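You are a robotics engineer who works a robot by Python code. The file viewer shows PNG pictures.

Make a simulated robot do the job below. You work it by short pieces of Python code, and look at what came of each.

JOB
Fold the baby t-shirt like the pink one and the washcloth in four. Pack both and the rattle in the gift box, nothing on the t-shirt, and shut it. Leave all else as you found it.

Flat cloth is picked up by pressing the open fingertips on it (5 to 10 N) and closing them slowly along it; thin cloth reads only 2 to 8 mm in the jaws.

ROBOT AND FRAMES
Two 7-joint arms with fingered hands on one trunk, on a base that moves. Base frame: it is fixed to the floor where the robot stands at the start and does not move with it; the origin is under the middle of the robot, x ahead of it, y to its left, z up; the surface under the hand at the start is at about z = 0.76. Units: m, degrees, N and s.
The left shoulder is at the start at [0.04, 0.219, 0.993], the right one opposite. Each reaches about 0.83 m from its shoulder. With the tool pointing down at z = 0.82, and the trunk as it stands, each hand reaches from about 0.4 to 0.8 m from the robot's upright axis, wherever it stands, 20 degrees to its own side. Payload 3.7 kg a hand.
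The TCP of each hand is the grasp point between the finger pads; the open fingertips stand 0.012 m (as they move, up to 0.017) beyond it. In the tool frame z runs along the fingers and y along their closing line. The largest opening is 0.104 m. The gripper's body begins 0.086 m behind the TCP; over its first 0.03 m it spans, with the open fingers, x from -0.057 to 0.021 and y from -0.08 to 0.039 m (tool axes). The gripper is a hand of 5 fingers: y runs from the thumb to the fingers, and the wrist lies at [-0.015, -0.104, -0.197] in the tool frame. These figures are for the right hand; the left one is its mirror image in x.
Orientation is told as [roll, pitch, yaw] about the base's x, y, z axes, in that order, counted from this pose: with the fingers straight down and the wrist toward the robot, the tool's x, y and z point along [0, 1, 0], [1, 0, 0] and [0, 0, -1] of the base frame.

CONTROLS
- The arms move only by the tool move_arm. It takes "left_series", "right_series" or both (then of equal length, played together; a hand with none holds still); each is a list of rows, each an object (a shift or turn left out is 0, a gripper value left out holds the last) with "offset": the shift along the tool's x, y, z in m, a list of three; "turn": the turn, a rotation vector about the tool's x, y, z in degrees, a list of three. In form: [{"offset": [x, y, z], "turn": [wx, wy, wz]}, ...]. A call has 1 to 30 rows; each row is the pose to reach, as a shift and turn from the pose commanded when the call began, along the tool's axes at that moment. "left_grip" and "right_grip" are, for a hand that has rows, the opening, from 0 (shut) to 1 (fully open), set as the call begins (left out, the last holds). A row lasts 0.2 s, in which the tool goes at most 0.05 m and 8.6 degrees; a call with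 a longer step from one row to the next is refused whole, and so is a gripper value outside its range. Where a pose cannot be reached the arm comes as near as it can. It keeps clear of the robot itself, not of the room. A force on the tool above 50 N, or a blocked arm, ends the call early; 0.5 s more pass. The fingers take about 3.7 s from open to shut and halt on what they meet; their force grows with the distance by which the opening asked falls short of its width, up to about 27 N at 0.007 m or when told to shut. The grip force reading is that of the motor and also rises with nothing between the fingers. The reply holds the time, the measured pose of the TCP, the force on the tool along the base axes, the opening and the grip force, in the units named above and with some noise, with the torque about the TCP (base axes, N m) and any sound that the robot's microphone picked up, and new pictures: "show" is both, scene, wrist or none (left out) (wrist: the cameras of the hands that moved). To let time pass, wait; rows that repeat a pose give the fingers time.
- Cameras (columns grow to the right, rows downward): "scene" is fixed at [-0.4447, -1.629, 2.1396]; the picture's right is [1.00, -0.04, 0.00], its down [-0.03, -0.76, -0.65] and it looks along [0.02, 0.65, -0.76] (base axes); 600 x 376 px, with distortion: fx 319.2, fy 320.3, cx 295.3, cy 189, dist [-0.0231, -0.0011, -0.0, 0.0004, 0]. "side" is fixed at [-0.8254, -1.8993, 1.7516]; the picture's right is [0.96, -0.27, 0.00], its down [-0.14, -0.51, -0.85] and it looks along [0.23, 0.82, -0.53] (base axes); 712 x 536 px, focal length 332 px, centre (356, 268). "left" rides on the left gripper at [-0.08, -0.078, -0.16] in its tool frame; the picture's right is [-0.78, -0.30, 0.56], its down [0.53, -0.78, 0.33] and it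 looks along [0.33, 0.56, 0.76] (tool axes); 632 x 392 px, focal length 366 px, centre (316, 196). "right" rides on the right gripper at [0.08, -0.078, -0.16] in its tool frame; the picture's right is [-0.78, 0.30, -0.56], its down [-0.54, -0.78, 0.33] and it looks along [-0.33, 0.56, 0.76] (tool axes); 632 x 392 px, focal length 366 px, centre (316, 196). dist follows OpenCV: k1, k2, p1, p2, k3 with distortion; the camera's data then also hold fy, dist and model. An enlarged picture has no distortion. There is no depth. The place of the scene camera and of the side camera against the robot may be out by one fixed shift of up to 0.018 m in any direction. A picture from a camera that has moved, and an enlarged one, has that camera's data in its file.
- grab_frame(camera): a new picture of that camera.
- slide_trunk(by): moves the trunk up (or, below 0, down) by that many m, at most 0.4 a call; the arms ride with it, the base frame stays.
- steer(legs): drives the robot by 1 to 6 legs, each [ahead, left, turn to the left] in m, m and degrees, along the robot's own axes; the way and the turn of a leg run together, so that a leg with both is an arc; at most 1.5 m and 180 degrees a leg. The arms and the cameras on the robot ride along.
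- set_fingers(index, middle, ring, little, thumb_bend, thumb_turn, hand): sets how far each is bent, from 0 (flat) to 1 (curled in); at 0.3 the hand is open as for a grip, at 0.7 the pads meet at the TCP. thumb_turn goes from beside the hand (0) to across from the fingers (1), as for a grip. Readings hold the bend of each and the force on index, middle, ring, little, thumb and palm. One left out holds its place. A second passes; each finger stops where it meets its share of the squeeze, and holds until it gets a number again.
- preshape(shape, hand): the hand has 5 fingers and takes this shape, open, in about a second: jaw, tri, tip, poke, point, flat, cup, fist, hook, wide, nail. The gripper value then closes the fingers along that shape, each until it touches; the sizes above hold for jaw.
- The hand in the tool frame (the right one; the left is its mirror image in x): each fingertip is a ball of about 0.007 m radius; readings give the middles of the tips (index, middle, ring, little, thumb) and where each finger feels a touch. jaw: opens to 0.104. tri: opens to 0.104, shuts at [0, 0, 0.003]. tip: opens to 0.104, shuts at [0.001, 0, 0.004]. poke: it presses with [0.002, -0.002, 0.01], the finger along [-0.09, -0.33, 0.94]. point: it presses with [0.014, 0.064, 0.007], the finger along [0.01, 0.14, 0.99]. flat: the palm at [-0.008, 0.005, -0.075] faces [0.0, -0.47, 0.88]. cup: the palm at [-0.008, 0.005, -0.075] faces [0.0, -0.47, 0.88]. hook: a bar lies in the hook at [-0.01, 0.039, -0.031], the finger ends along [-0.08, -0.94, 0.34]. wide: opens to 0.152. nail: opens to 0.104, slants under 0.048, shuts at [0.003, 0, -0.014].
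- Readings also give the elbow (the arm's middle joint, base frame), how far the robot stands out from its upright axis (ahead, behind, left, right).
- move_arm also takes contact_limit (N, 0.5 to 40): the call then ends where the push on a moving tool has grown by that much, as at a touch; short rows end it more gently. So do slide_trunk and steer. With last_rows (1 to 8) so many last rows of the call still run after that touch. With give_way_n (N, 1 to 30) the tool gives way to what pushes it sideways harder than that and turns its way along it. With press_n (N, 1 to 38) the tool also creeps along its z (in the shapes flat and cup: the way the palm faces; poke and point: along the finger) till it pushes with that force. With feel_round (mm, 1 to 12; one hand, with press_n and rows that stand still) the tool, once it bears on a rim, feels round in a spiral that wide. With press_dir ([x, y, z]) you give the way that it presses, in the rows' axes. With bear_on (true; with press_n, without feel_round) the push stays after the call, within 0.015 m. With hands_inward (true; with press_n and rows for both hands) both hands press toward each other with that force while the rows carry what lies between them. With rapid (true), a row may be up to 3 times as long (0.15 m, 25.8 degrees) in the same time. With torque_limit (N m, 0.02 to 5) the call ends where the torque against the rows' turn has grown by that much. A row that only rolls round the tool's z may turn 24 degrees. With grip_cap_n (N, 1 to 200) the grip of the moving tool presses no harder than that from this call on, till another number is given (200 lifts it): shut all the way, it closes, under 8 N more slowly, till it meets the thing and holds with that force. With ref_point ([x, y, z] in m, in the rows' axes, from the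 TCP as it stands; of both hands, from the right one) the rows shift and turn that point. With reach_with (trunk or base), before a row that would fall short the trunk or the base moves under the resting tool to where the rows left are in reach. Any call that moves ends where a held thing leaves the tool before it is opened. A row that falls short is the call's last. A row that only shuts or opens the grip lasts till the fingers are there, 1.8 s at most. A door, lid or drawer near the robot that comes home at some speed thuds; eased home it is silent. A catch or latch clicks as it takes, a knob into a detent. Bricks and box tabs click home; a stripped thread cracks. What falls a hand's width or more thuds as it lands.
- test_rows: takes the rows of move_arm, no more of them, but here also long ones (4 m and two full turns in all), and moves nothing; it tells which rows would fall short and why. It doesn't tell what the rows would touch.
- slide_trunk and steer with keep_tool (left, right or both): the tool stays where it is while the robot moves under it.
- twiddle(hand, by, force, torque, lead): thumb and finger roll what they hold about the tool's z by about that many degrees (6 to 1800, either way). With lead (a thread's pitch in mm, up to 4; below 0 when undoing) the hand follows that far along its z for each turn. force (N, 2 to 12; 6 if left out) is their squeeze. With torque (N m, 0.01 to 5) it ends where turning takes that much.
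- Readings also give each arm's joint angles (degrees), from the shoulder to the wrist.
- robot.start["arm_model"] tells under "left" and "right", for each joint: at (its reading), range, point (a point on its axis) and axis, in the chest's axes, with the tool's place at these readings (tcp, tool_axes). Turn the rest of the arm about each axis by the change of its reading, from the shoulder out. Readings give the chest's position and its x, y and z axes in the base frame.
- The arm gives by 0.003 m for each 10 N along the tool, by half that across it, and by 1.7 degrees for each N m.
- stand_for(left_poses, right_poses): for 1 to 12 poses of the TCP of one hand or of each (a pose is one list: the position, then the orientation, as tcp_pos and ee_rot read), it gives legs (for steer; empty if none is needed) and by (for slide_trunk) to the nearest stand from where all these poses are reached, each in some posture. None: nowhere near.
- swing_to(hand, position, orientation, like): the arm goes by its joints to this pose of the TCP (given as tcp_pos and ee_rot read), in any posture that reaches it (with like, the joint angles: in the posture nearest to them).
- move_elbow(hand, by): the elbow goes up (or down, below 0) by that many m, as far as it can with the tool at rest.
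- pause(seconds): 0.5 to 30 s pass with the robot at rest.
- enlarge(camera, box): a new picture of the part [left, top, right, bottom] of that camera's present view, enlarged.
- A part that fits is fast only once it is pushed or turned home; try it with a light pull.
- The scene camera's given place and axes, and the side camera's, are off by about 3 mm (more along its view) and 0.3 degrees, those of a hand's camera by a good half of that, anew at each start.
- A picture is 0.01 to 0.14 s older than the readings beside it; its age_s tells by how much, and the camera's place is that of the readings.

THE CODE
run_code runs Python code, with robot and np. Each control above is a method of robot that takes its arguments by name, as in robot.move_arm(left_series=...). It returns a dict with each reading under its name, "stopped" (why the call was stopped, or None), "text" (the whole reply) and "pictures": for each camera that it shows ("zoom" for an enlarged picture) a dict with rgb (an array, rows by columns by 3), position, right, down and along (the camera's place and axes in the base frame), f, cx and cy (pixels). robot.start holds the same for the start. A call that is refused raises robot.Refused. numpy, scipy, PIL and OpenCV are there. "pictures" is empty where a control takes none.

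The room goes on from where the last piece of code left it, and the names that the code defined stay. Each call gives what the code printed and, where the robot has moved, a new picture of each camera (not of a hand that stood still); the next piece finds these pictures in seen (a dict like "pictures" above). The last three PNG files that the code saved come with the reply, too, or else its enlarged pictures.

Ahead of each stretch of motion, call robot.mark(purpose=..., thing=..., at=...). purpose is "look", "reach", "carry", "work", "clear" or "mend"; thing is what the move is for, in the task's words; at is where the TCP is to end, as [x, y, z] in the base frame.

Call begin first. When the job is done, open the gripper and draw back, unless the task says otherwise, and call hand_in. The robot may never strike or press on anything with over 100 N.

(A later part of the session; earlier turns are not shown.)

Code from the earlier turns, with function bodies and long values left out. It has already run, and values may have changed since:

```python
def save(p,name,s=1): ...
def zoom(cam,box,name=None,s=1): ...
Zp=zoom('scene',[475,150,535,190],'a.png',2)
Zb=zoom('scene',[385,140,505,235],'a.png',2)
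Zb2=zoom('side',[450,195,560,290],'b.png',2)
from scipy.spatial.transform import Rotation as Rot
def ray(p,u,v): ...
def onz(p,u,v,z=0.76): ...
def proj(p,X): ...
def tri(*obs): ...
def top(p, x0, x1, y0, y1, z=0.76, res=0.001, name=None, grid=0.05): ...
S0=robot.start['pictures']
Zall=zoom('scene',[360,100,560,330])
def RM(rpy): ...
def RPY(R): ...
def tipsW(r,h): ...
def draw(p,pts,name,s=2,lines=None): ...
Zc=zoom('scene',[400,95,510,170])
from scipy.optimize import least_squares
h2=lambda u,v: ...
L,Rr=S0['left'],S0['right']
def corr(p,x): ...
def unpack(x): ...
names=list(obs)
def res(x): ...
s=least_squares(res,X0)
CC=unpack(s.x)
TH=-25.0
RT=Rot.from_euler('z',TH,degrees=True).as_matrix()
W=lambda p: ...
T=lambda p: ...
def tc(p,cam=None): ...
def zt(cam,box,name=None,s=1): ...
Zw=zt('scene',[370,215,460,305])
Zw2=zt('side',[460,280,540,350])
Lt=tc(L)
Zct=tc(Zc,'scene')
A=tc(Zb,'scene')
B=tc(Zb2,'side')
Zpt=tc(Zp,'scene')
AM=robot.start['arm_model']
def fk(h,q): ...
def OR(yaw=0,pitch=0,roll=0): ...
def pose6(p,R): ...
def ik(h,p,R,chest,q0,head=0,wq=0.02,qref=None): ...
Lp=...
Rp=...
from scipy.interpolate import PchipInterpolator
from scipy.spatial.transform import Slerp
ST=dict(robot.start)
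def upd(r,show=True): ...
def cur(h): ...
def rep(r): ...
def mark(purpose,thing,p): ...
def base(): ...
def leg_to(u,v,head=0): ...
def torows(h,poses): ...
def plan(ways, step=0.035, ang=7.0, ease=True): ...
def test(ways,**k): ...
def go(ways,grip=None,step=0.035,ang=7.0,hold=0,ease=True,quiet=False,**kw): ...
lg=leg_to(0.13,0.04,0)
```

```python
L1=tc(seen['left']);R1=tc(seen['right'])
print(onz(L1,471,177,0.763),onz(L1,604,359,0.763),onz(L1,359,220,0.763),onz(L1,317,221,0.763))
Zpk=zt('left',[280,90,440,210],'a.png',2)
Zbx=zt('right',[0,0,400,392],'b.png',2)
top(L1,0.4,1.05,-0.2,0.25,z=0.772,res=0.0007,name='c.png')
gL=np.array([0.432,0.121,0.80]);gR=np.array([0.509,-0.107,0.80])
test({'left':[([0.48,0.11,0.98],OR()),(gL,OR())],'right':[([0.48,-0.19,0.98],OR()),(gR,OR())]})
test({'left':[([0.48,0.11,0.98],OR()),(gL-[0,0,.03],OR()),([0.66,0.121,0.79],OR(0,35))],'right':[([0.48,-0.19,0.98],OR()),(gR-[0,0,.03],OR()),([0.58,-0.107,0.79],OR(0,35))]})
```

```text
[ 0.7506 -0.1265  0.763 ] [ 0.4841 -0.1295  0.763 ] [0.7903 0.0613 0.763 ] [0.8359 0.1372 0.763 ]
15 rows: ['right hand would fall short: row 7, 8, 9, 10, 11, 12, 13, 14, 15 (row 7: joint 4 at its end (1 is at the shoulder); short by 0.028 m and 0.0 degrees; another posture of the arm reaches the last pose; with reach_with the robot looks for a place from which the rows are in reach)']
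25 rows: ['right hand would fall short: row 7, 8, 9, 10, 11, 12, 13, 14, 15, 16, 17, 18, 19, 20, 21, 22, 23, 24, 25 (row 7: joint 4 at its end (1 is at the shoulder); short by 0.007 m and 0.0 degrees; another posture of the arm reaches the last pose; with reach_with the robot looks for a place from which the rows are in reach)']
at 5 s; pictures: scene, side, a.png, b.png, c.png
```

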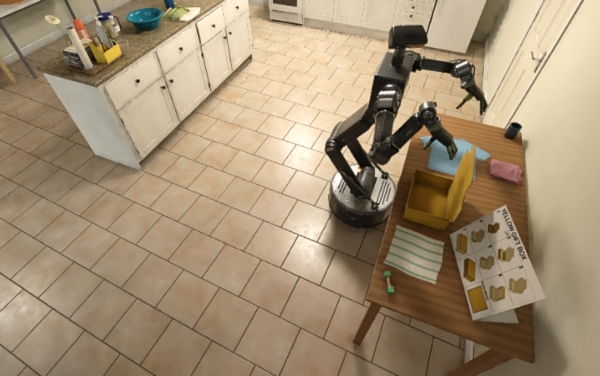

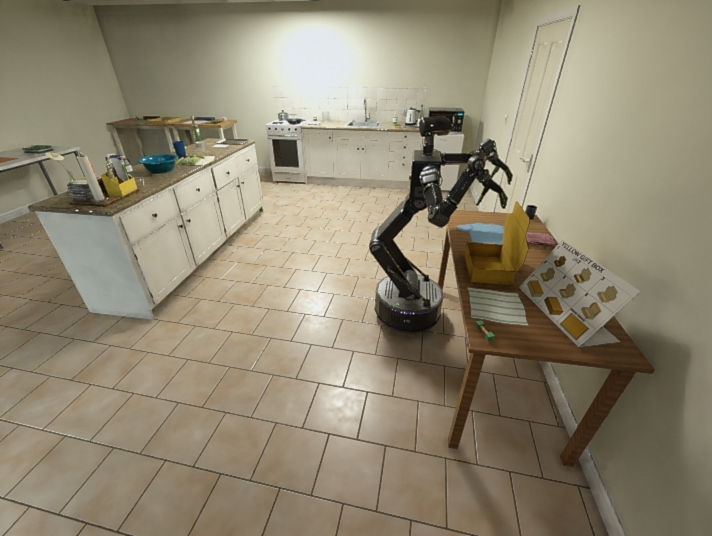

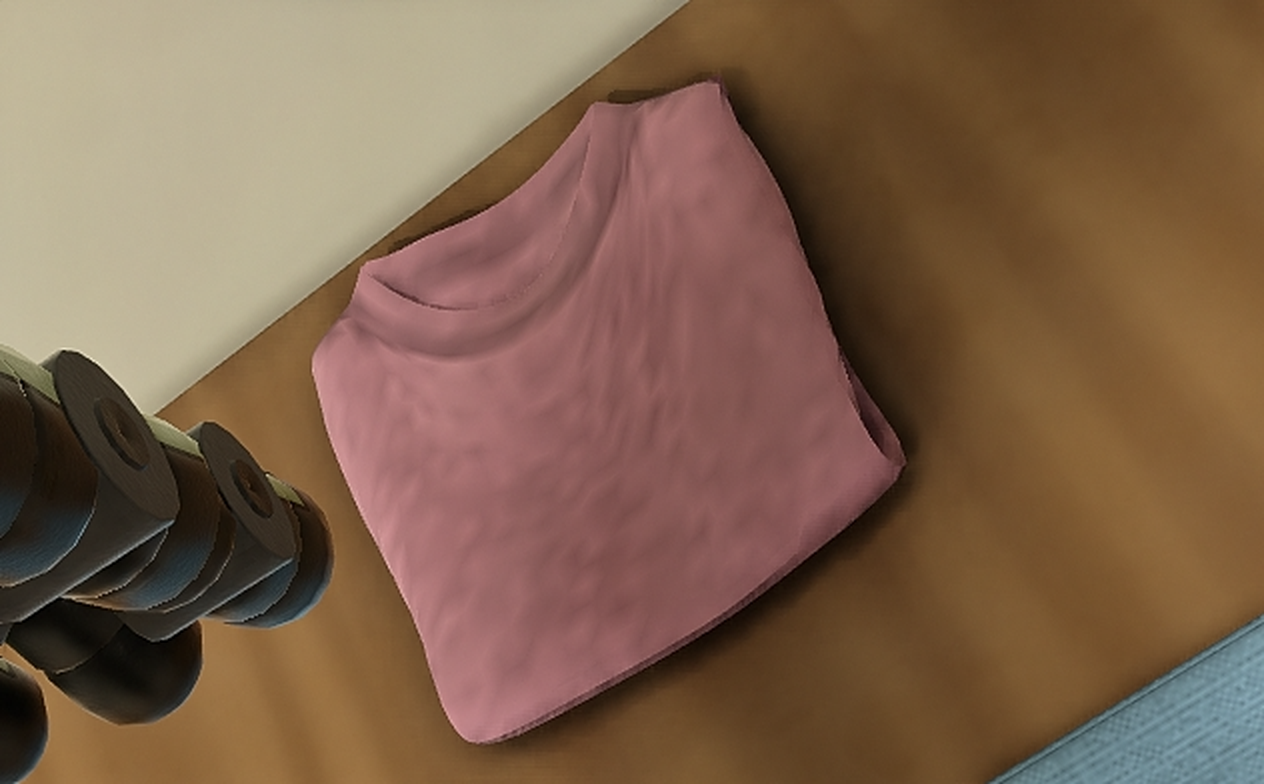

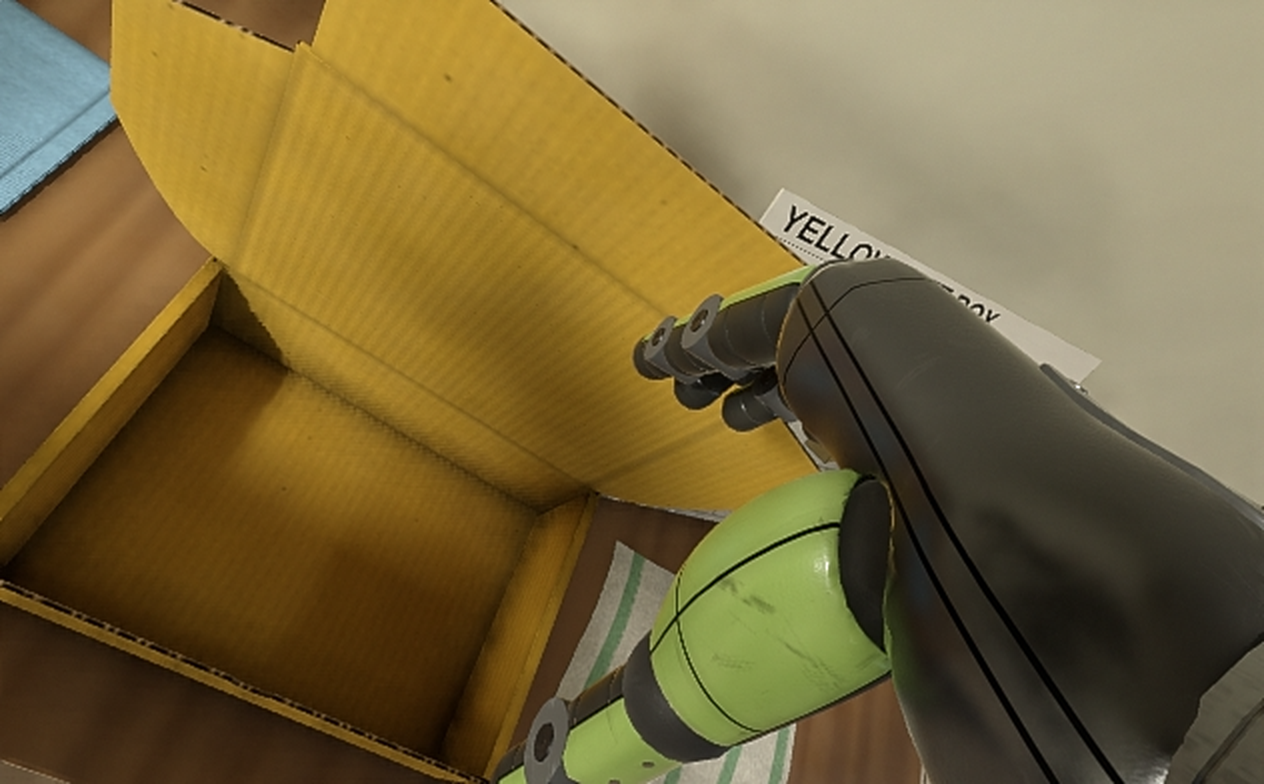

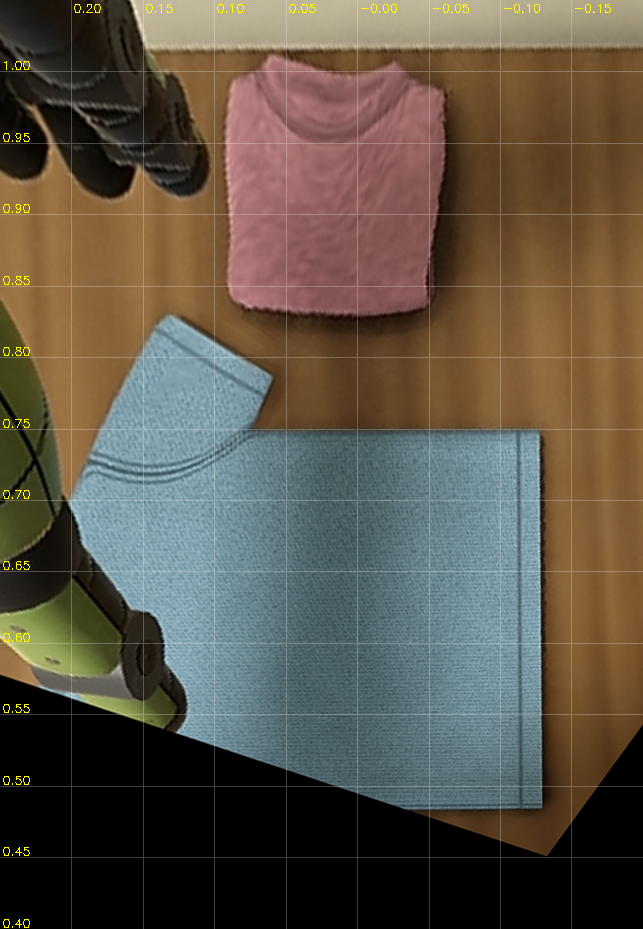

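```python
w={'left':[([0.52,0.07,0.98],OR()),([0.46,0.118,0.87],OR()),(gL,OR())],'right':[([0.51,-0.31,0.98],OR()),([0.515,-0.15,0.875],OR()),(gR,OR())]}
if test(w):
    mark('reach','baby t-shirt',gL-[0,0,.027])
    go(w,grip=0.31)
    print(ST['left_fingertips'],ST['right_fingertips'])
```

```text
15 rows: ['every row is in reach']
t 8.9 stopped: None
  left [0.433  0.1205 0.8018] rpy [ 0.2  0.1 -0. ] F [-0.4  0.7 -0.6] open 0.0311 gf 0.1 ff [0.1, 0.0, 0.1, 0.0, 0.1, 0.0] 
     q [  65.   32. -113.  134.   14.  -95.  111.] elb [0.413 0.411 1.055]
  right [ 0.5087 -0.1058  0.8   ] rpy [0.1 0.1 0.2] F [-1.2 -0.  -0.1] open 0.0329 gf 0.0 ff [0.1, 0.0, 0.0, 0.0, 0.0, 0.0] 
     q [ 10.  33. -40. 127.   5. -86.  49.] elb [ 0.227 -0.341  0.915]
  > left joints allow a turn about the tool's z of: [80.0, -60.0]
  > right joints allow a turn about the tool's z of: [70.0, -250.0]
[[-0.0063, 0.0228, 0.0041], [0.0112, 0.0236, 0.0036], [0.0264, 0.0239, -0.0003], [0.0415, 0.0255, -0.0123], [-0.0002, -0.025, 0.0029]] [[0.0052, 0.0228, 0.0052], [-0.0112, 0.0229, 0.0041], [-0.0268, 0.024, 0.0004], [-0.0419, 0.0247, -0.0119], [0.0006, -0.024, 0.0031]]
at 9 s; pictures: scene, right, left, side
```

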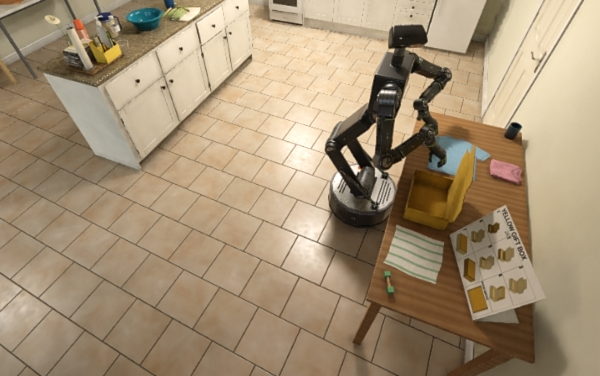

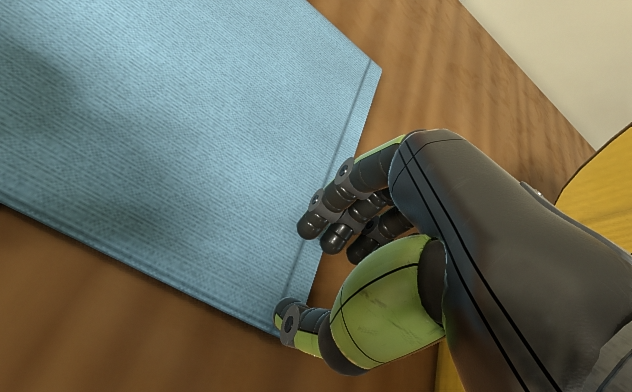

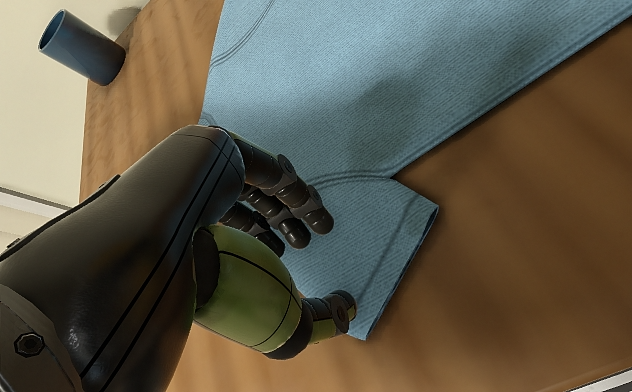

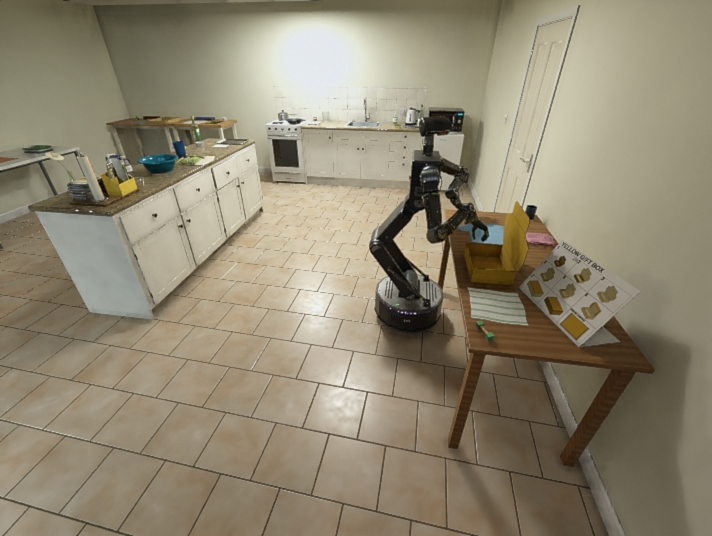

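```python
def tips(h):
    p,R=cur(h);return p+np.array(ST[h+'_fingertips'])@R.T
L2=tc(seen['left']);R2=tc(seen['right'])
print(onz(L2,365,340,0.763),onz(L2,438,205,0.763),onz(L2,392,178,0.763),onz(R2,381,71,0.763),onz(R2,270,334,0.763),onz(R2,310,290,0.763))
gL=np.array([0.433,0.122,0.778]);gR=np.array([0.511,-0.107,0.778])
go({'left':[(gL,OR())],'right':[(gR,OR())]},step=0.012,quiet=True)
still=lambda n:[{'offset':[0,0,0]}]*n
upd(robot.move_arm(left_series=still(5),right_series=still(5),press_n=7))
print(tips('left'),tips('right'))
```

```text
[0.3996 0.1312 0.763 ] [0.4477 0.0585 0.763 ] [0.4796 0.0741 0.763 ] [ 0.7451 -0.1304  0.763 ] [ 0.4782 -0.1171  0.763 ] [ 0.5127 -0.1324  0.763 ]
t 10.9 stopped: None
  left [0.4329 0.1217 0.7728] rpy [-0.4 -0.3 -0. ] F [-0.6  0.5  5.4] open 0.0325 gf 0.0 ff [0.0, 0.0, 0.0, 0.1, 0.1, 0.0] 
     q [  61.   32. -115.  130.   10.  -92.  112.] elb [0.405 0.411 1.043]
  right [ 0.5125 -0.1079  0.7738] rpy [ 0.2 -0.4  0. ] F [ 0.  -0.3  8.3] open 0.0332 gf 0.2 ff [0.1, 0.0, 0.0, 0.1, 0.0, 0.0] 
     q [  8.  33. -40. 123.   3. -80.  50.] elb [ 0.215 -0.34   0.916]
  > left_mean force: [-0.03, 0.34, 3.8]
  > right_mean force: [0.23, -0.06, 2.99]
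  > left joints allow a turn about the tool's z of: [90.0, -60.0]
  > right joints allow a turn about the tool's z of: [70.0, -250.0]
[[0.4558 0.1153 0.7689]
 [0.4566 0.1328 0.7692]
 [0.4568 0.1481 0.773 ]
 [0.4584 0.1633 0.7849]
 [0.408  0.1214 0.7698]] [[ 0.5354 -0.1027  0.7688]
 [ 0.5355 -0.1191  0.7698]
 [ 0.5365 -0.1347  0.7735]
 [ 0.5371 -0.1498  0.7857]
 [ 0.4885 -0.1073  0.7705]]
at 11 s; pictures: scene, right, left, side
```

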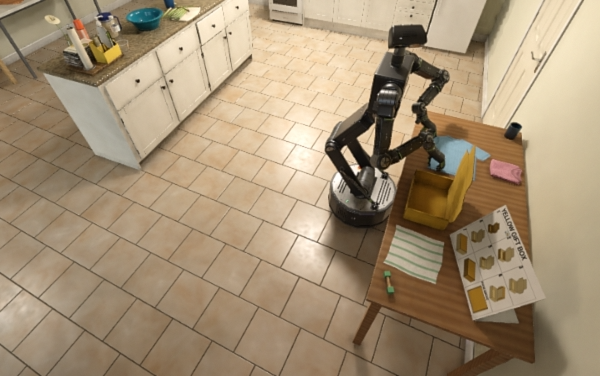

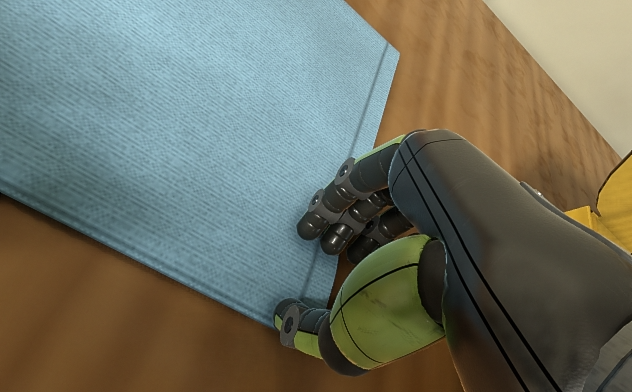

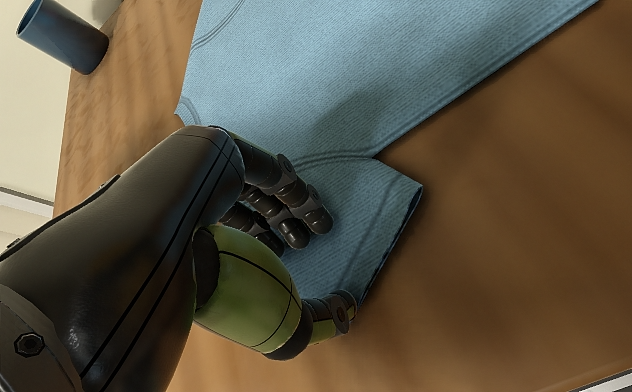

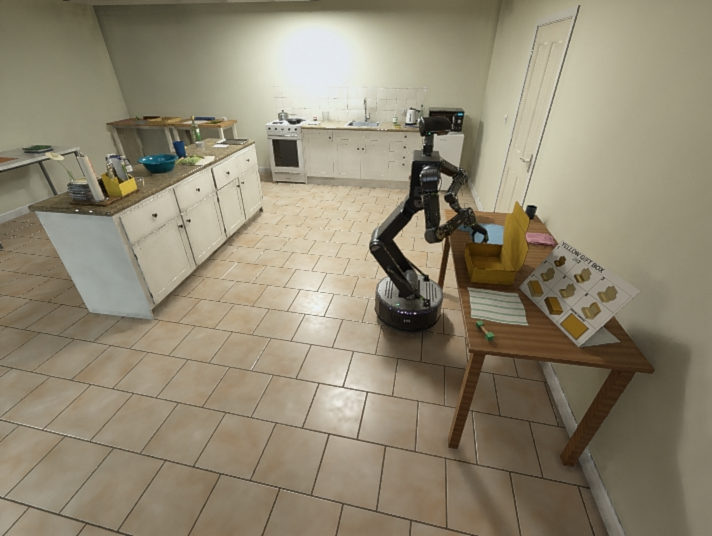

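```python
upd(robot.move_arm(left_series=still(8),right_series=still(8),left_grip=0,right_grip=0,press_n=7))
print(tips('left'),tips('right'))
a=zoom('left',[220,150,480,392],'a.png',2);b=zoom('right',[160,150,420,392],'b.png',2)
```

```text
t 16.2 stopped: None
  left [0.4327 0.1217 0.7732] rpy [-0.5 -0.4 -0. ] F [-0.2 -0.2  4.4] open 0.0002 gf 26.6 ff [0.0, 0.0, 0.0, 0.0, 0.1, 0.0] 
     q [  61.   32. -115.  130.    9.  -92.  112.] elb [0.403 0.412 1.044]
  right [ 0.5106 -0.1071  0.772 ] rpy [ 0.1 -0.1  0.1] F [-2.   1.   8.6] open 0.0001 gf 26.8 ff [0.0, 0.1, 0.0, 0.1, 0.0, 0.1] 
     q [  8.  33. -40. 123.   3. -80.  50.] elb [ 0.217 -0.34   0.915]
  > left_mean force: [-0.22, 0.64, 7.29]
  > right_mean force: [-0.82, 0.63, 6.67]
  > left joints allow a turn about the tool's z of: [90.0, -60.0]
  > right joints allow a turn about the tool's z of: [70.0, -250.0]
[[0.4382 0.1146 0.7688]
 [0.437  0.1309 0.7694]
 [0.4323 0.1498 0.7717]
 [0.4351 0.1648 0.7846]
 [0.4276 0.1208 0.7702]] [[ 0.5151 -0.101   0.7687]
 [ 0.5101 -0.1147  0.7695]
 [ 0.5111 -0.135   0.771 ]
 [ 0.5121 -0.1493  0.7839]
 [ 0.5111 -0.1068  0.7712]]
at 17 s; pictures: scene, right, left, side, a.png, b.png
```

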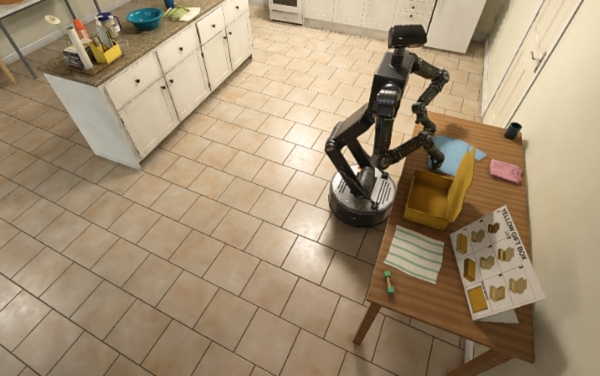

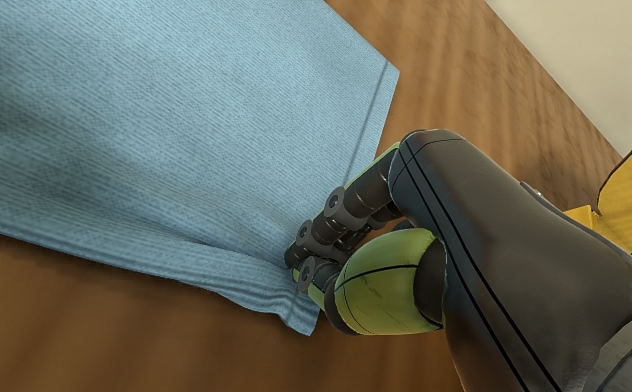

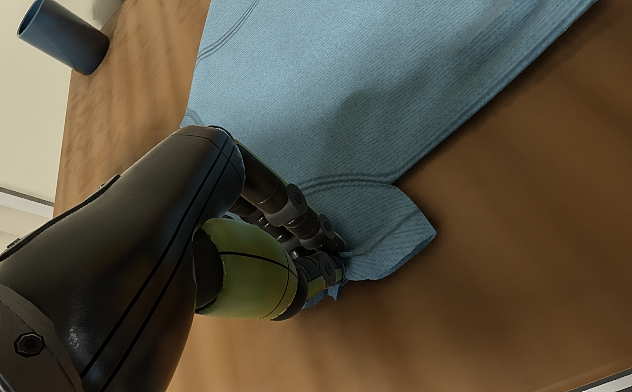

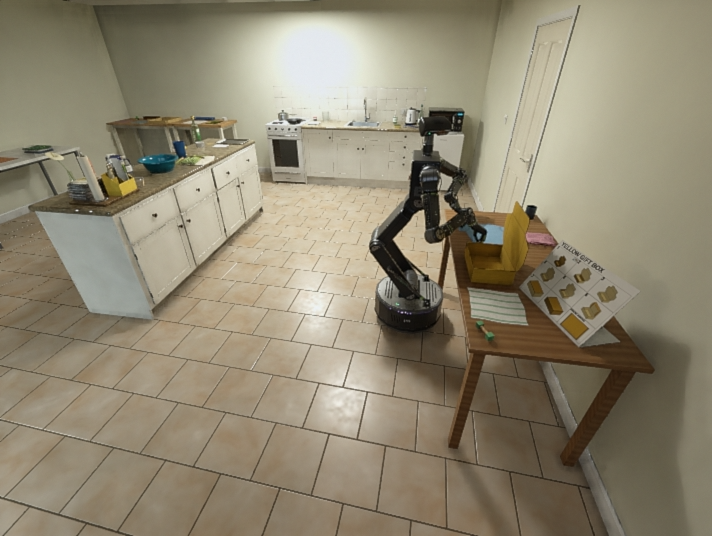

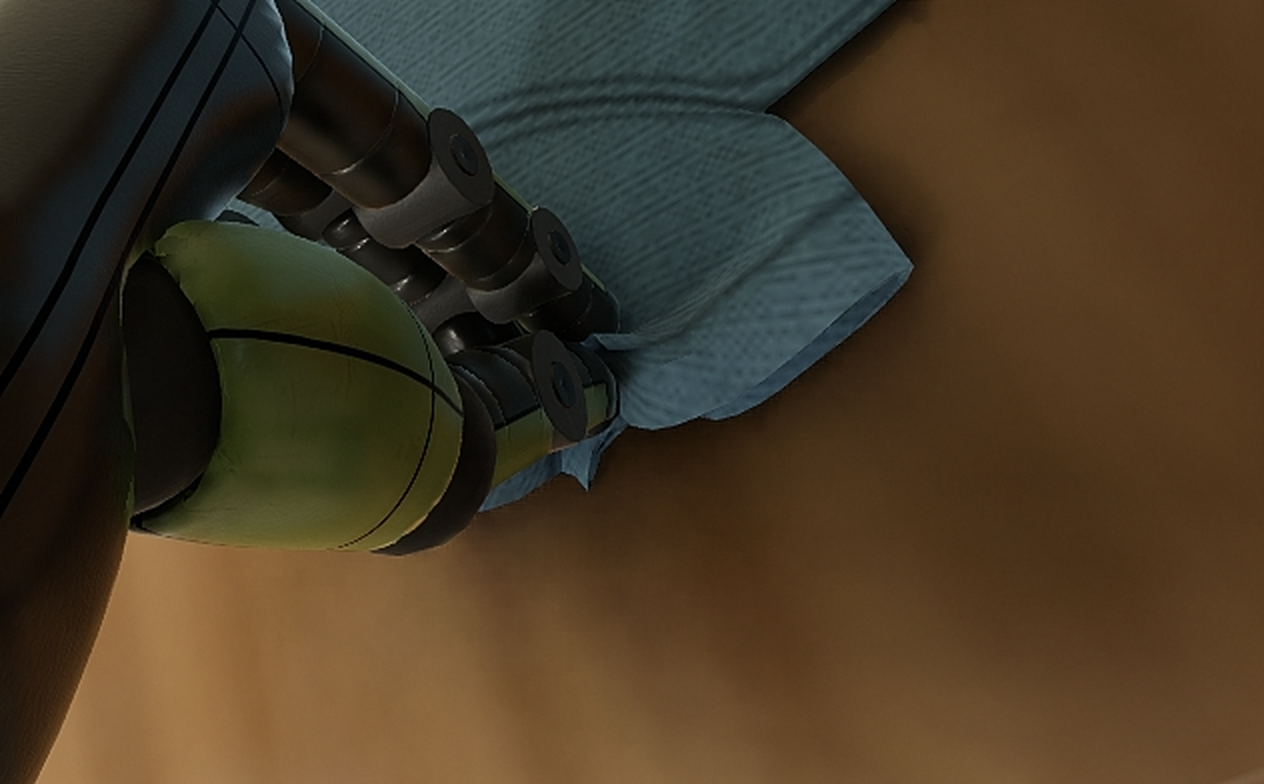

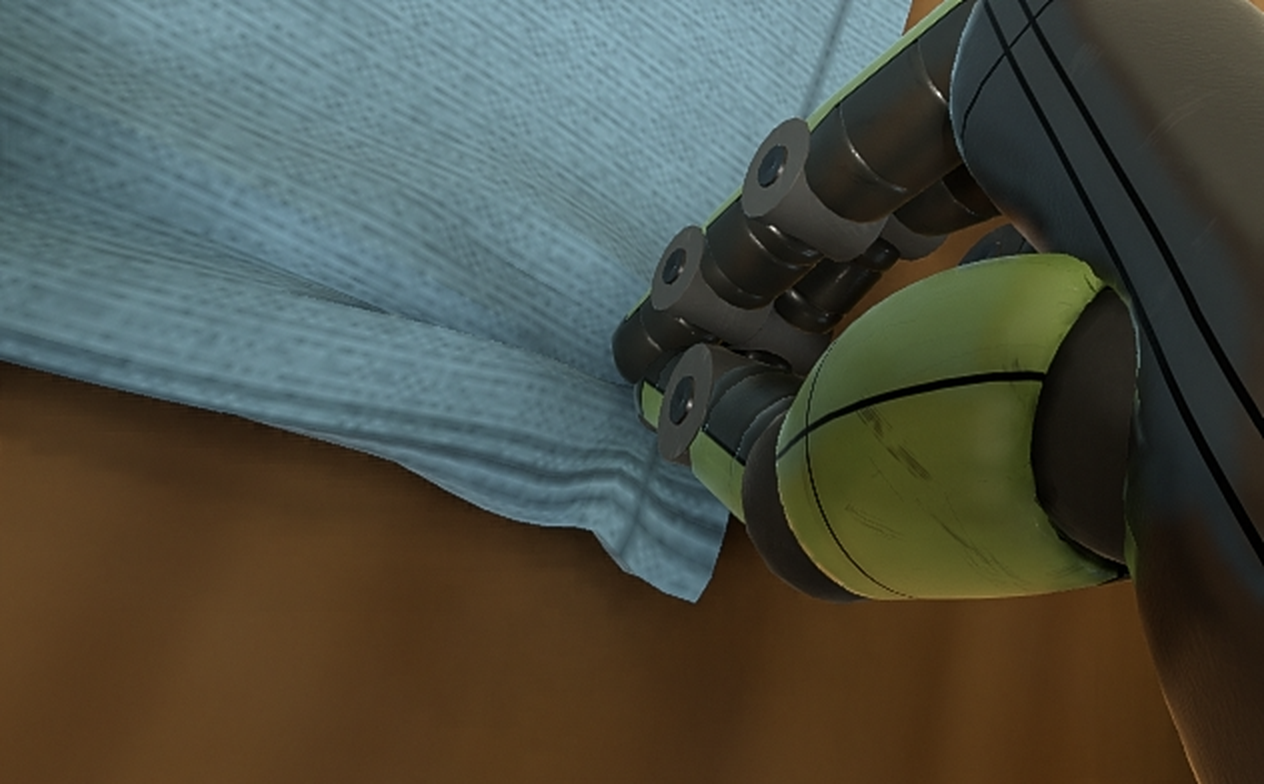

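```python
L3=tc(seen['left']);R3=tc(seen['right'])
print('hemF',onz(R3,399,71,0.763),'hemN',onz(R3,310,336,0.763),'pitN',onz(L3,392,184,0.763),'colF',onz(L3,186,112,0.763))
def shirt(name='c.png',z=0.763):
    Z=zt('scene',[415,120,505,185]);top(Z,0.36,0.9,-0.2,0.3,z=z,res=0.0006,name=name);return Z
Z=shirt()
mark('work','baby t-shirt',[0.63,0.122,0.785])
go({'left':[([0.438,0.122,0.795],OR(0,2)),([0.46,0.122,0.825],OR(0,8))],'right':[([0.511,-0.107,0.783],OR(0,2)),([0.515,-0.107,0.795],OR(0,8))]},step=0.015)
a=zoom('left',[200,100,632,392],'a.png',2);b=zoom('right',[0,100,432,392],'b.png',2)
```

```text
hemF [ 0.7236 -0.1345  0.763 ] hemN [ 0.4819 -0.1273  0.763 ] pitN [0.4576 0.0702 0.763 ] colF [0.6497 0.2111 0.763 ]
t 24.1 stopped: None
  left [0.4596 0.1231 0.8215] rpy [0.  8.4 0.1] F [-0.3 -1.1  0.4] open 0.0002 gf 26.2 ff [0.0, 0.0, 0.1, 0.1, 0.0, 0.0] 
     q [  70.   34. -105.  130.   32.  -88.  103.] elb [0.419 0.423 1.083]
  right [ 0.516  -0.1088  0.7915] rpy [-0.3  8.  -0.4] F [ 0.2  0.8 -0.1] open 0.0001 gf 2.8 ff [0.0, 0.1, 0.1, 0.0, 0.0, 0.1] 
     q [ 14.  30. -38. 122.  13. -91.  46.] elb [ 0.248 -0.327  0.914]
  > left joints allow a turn about the tool's z of: [70.0, -80.0]
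  > right joints allow a turn about the tool's z of: [40.0, -230.0]
at 25 s; pictures: scene, right, left, side, c.png, a.png, b.png
```

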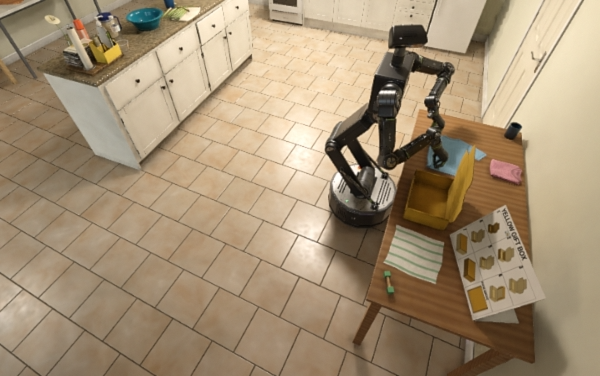

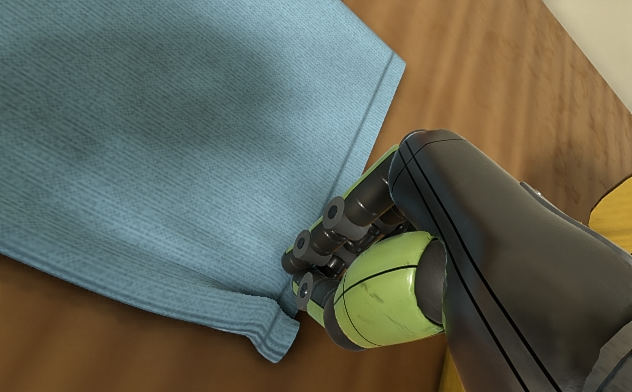

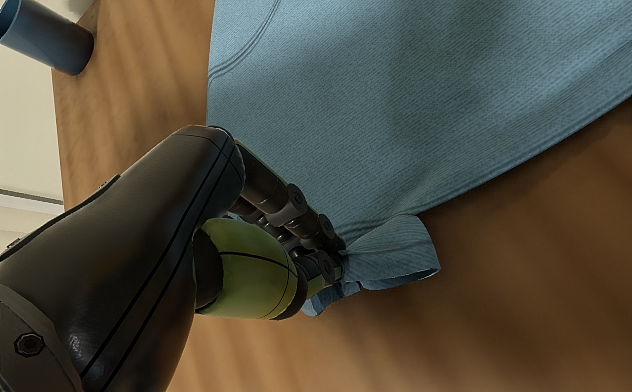

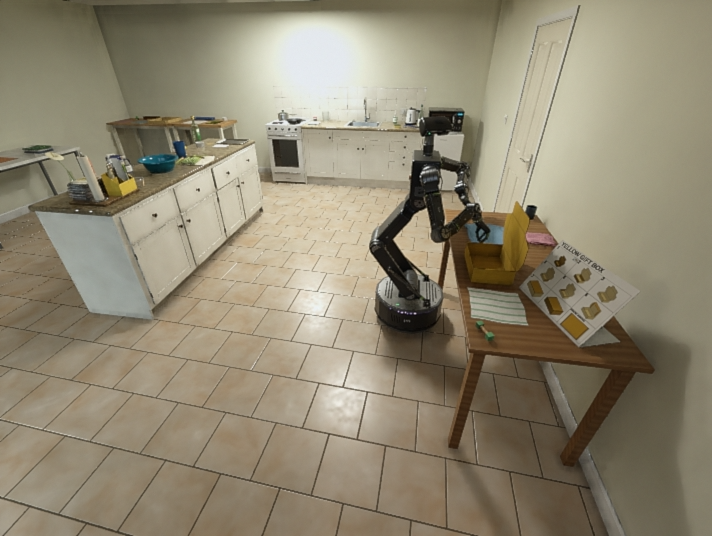

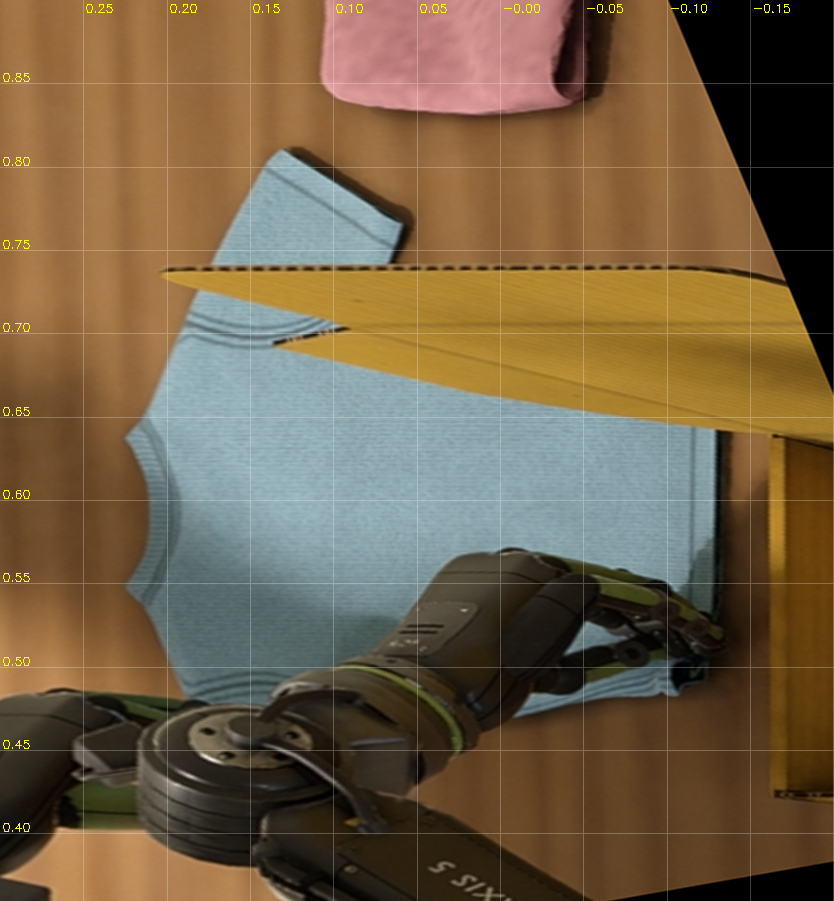

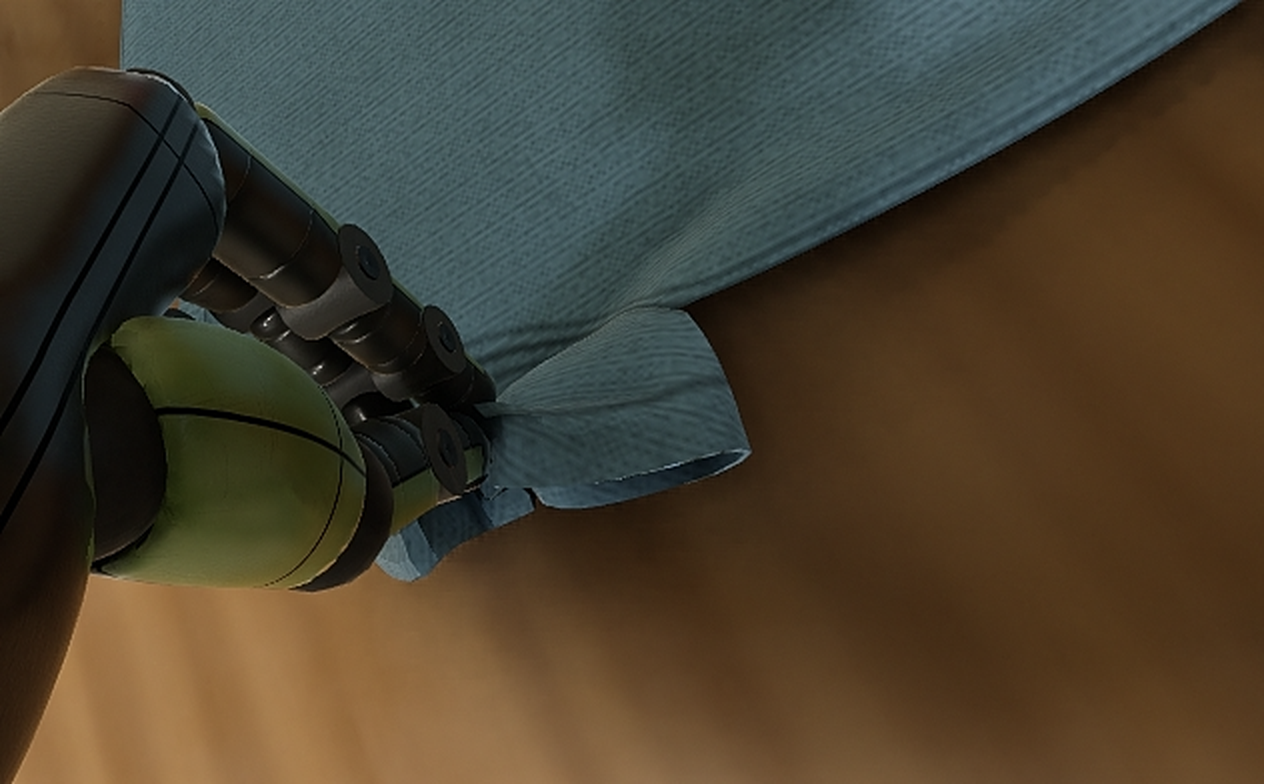

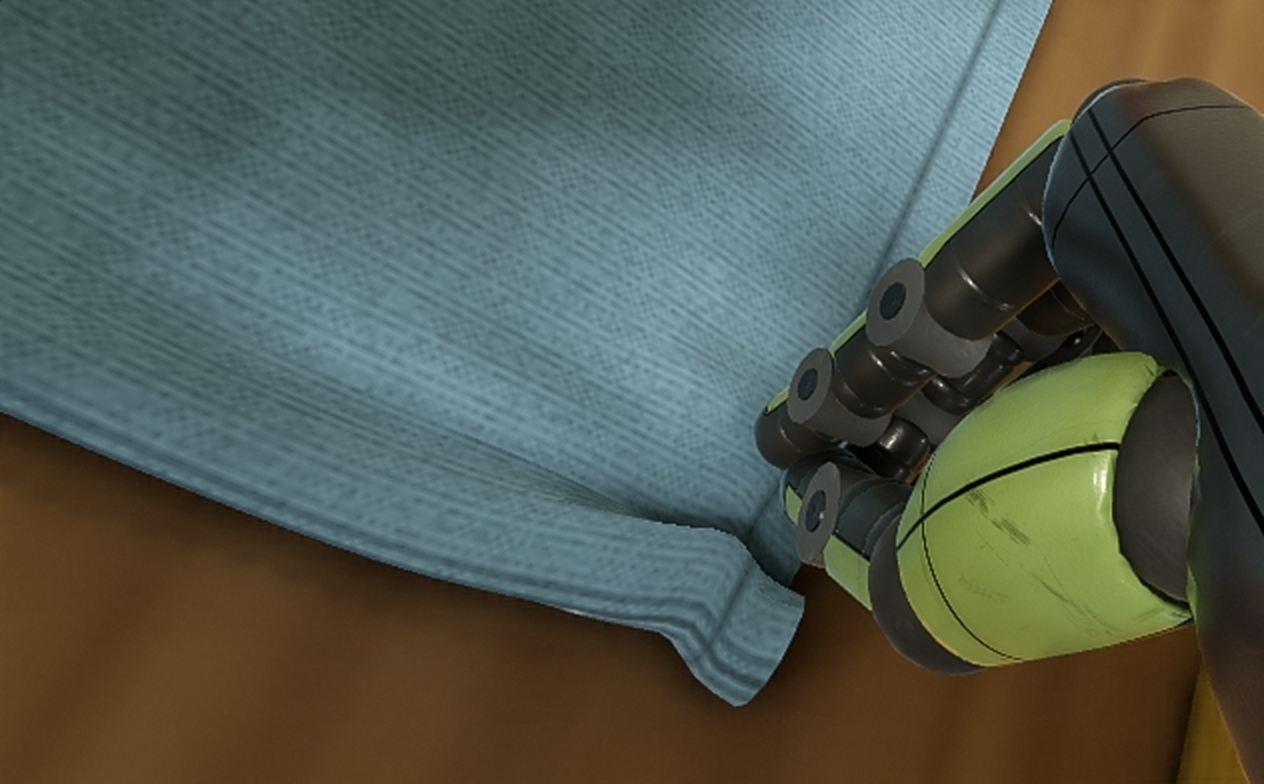

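```python
R4=tc(b)
for n,(uv,z) in dict(corner=((738,705),.762),kink=((660,632),.765),crest=((735,540),.775),hemk=((803,598),.768),valley=((790,580),.763),edge=((400,565),.763),edge2=((0,412),.763)).items(): print(n,onz(R4,*h2(*uv),z))
c=proj(tc(S0['scene'],'scene'),[0.49,-0.11,0.77]);print(c)
Zs=zt('scene',[c[0]-40,c[1]-25,c[0]+40,c[1]+25],'a.png',2)
top(R4,0.44,0.56,-0.16,0.0,z=0.765,res=0.0002,name='b.png',grid=0.01)
top(Zs,0.44,0.56,-0.16,0.0,z=0.765,res=0.0002,name='c.png',grid=0.01)
```

```text
corner [ 0.4681 -0.1271  0.762 ]
kink [ 0.474  -0.1037  0.765 ]
crest [ 0.4943 -0.1061  0.775 ]
hemk [ 0.4917 -0.1286  0.768 ]
valley [ 0.4945 -0.1267  0.763 ]
edge [ 0.4656 -0.0545  0.763 ]
edge2 [0.4619 0.0087 0.763 ]
[430.0383 165.31  ]
at 25 s; pictures: a.png, b.png, c.png
```

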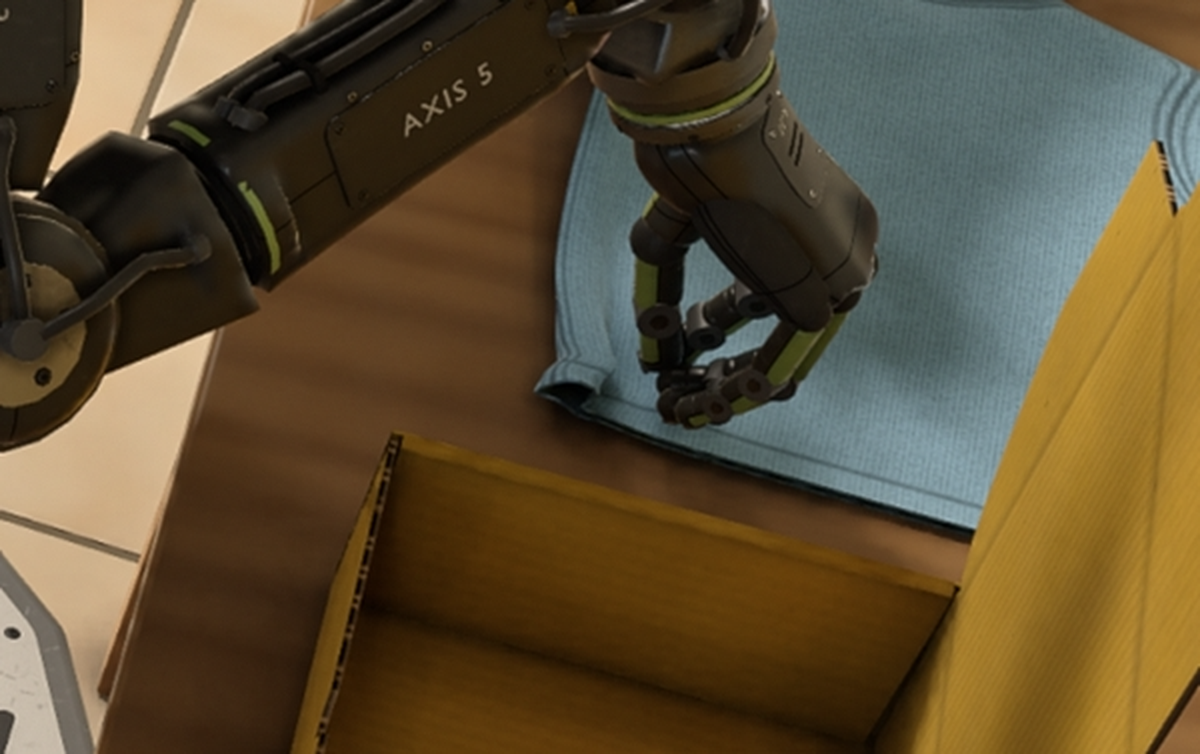

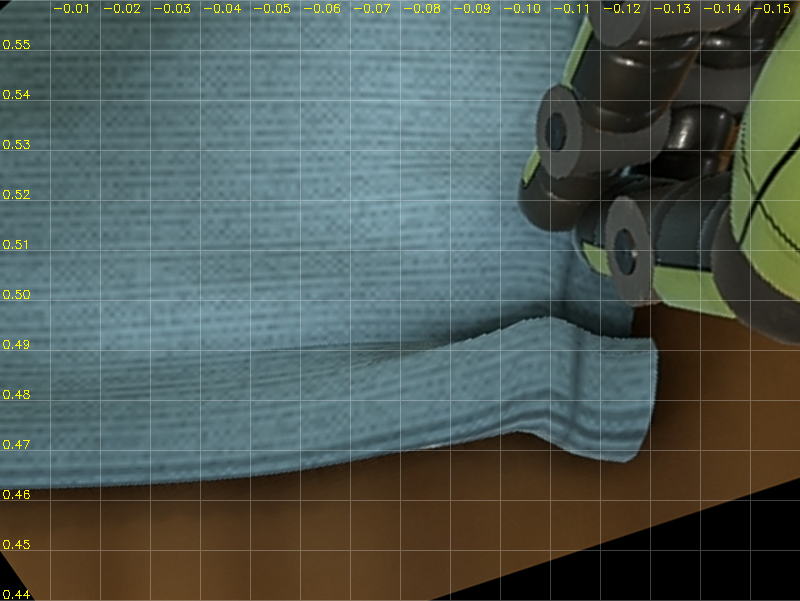

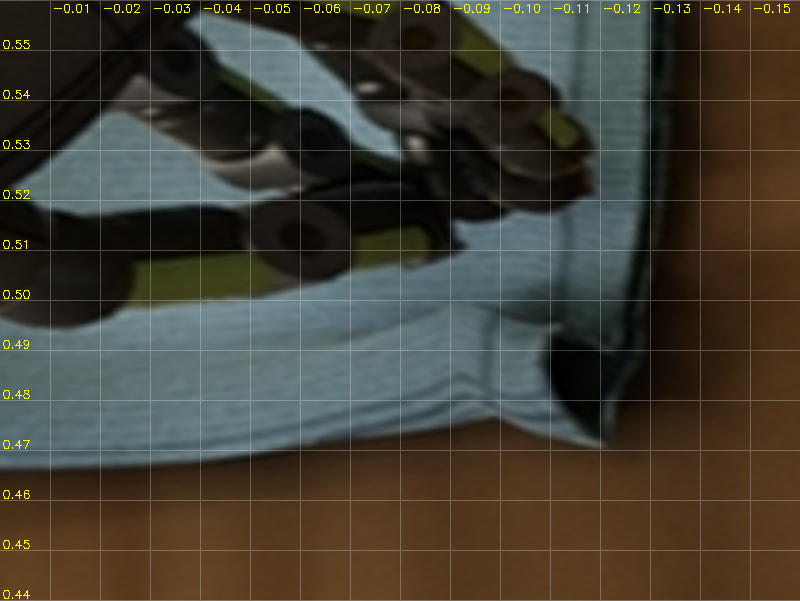

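```python
gR=np.array([0.486,-0.109,0.776])
mark('mend','baby t-shirt',gR)
go({'right':[([0.495,-0.109,0.80],OR(0,0)),([0.486,-0.109,0.792],OR(0,-3.5)),(gR,OR(0,-3.5))]},grip=0.28,step=0.007,quiet=True)
upd(robot.move_arm(right_series=still(5),press_n=7));print(tips('right'))
a=zoom('right',[160,150,420,392],'a.png',2)
upd(robot.move_arm(right_series=still(6),right_grip=0,press_n=7,grip_cap_n=14));print(tips('right'))
b=zoom('right',[160,150,420,392],'b.png',2)
Zs=zt('scene',[c[0]-40,c[1]-25,c[0]+40,c[1]+25],'c.png',2)
```

```text
t 28.4 stopped: None
  left [0.4592 0.1232 0.8217] rpy [0.  8.4 0.1] F [-0.2  0.1  0.3] open 0.0002 gf 26.8 ff [0.0, 0.0, 0.0, 0.0, 0.0, 0.1] 
     q [  70.   34. -105.  130.   32.  -88.  103.] elb [0.419 0.423 1.083]
  right [ 0.4872 -0.1085  0.7738] rpy [ 0.1 -3.4  0.1] F [-1.7  0.4  9.7] open 0.0296 gf 0.1 ff [0.0, 0.0, 0.0, 0.0, 8.6, 0.1] 
     q [  2.  35. -41. 128.  -4. -78.  53.] elb [ 0.19  -0.348  0.918]
  > left_mean force: [-0.18, 0.26, 0.04]
  > right_mean force: [-1.14, -0.18, 5.41]
  > right_touch: [-, -, -, -, [0.0029, -0.0252, 0.0119]]
  > right joints allow a turn about the tool's z of: [80.0, -280.0]
[[ 0.5092 -0.1023  0.7709]
 [ 0.5097 -0.1193  0.7714]
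 [ 0.5095 -0.1362  0.7743]
 [ 0.51   -0.1508  0.7873]
 [ 0.4654 -0.1085  0.7687]]
t 31.3 stopped: None
  left [0.4593 0.1234 0.8217] rpy [0.  8.4 0.1] F [ 0.   0.  -0.5] open 0.0002 gf 26.4 ff [0.0, 0.0, 0.0, 0.0, 0.0, 0.0] 
     q [  70.   34. -105.  130.   32.  -88.  103.] elb [0.419 0.423 1.083]
  right [ 0.4869 -0.1073  0.774 ] rpy [ 0.  -3.8  0.1] F [-0.2  0.   7.8] open 0.0002 gf 14.4 ff [0.0, 0.0, 0.1, 0.0, 3.2, 0.0] 
     q [  2.  35. -41. 128.  -5. -78.  53.] elb [ 0.189 -0.35   0.915]
  > left_mean force: [-0.3, 0.08, -0.24]
  > right_mean force: [-0.74, 0.21, 6.89]
  > right_touch: [-, -, -, -, [0.0007, -0.0129, 0.0127]]
  > right joints allow a turn about the tool's z of: [80.0, -280.0]
[[ 0.4895 -0.1004  0.77  ]
 [ 0.4901 -0.1181  0.7699]
 [ 0.4875 -0.1357  0.7747]
 [ 0.4882 -0.1508  0.7862]
 [ 0.4785 -0.1094  0.7691]]
at 31 s; pictures: scene, right, side, a.png, b.png, c.png
```

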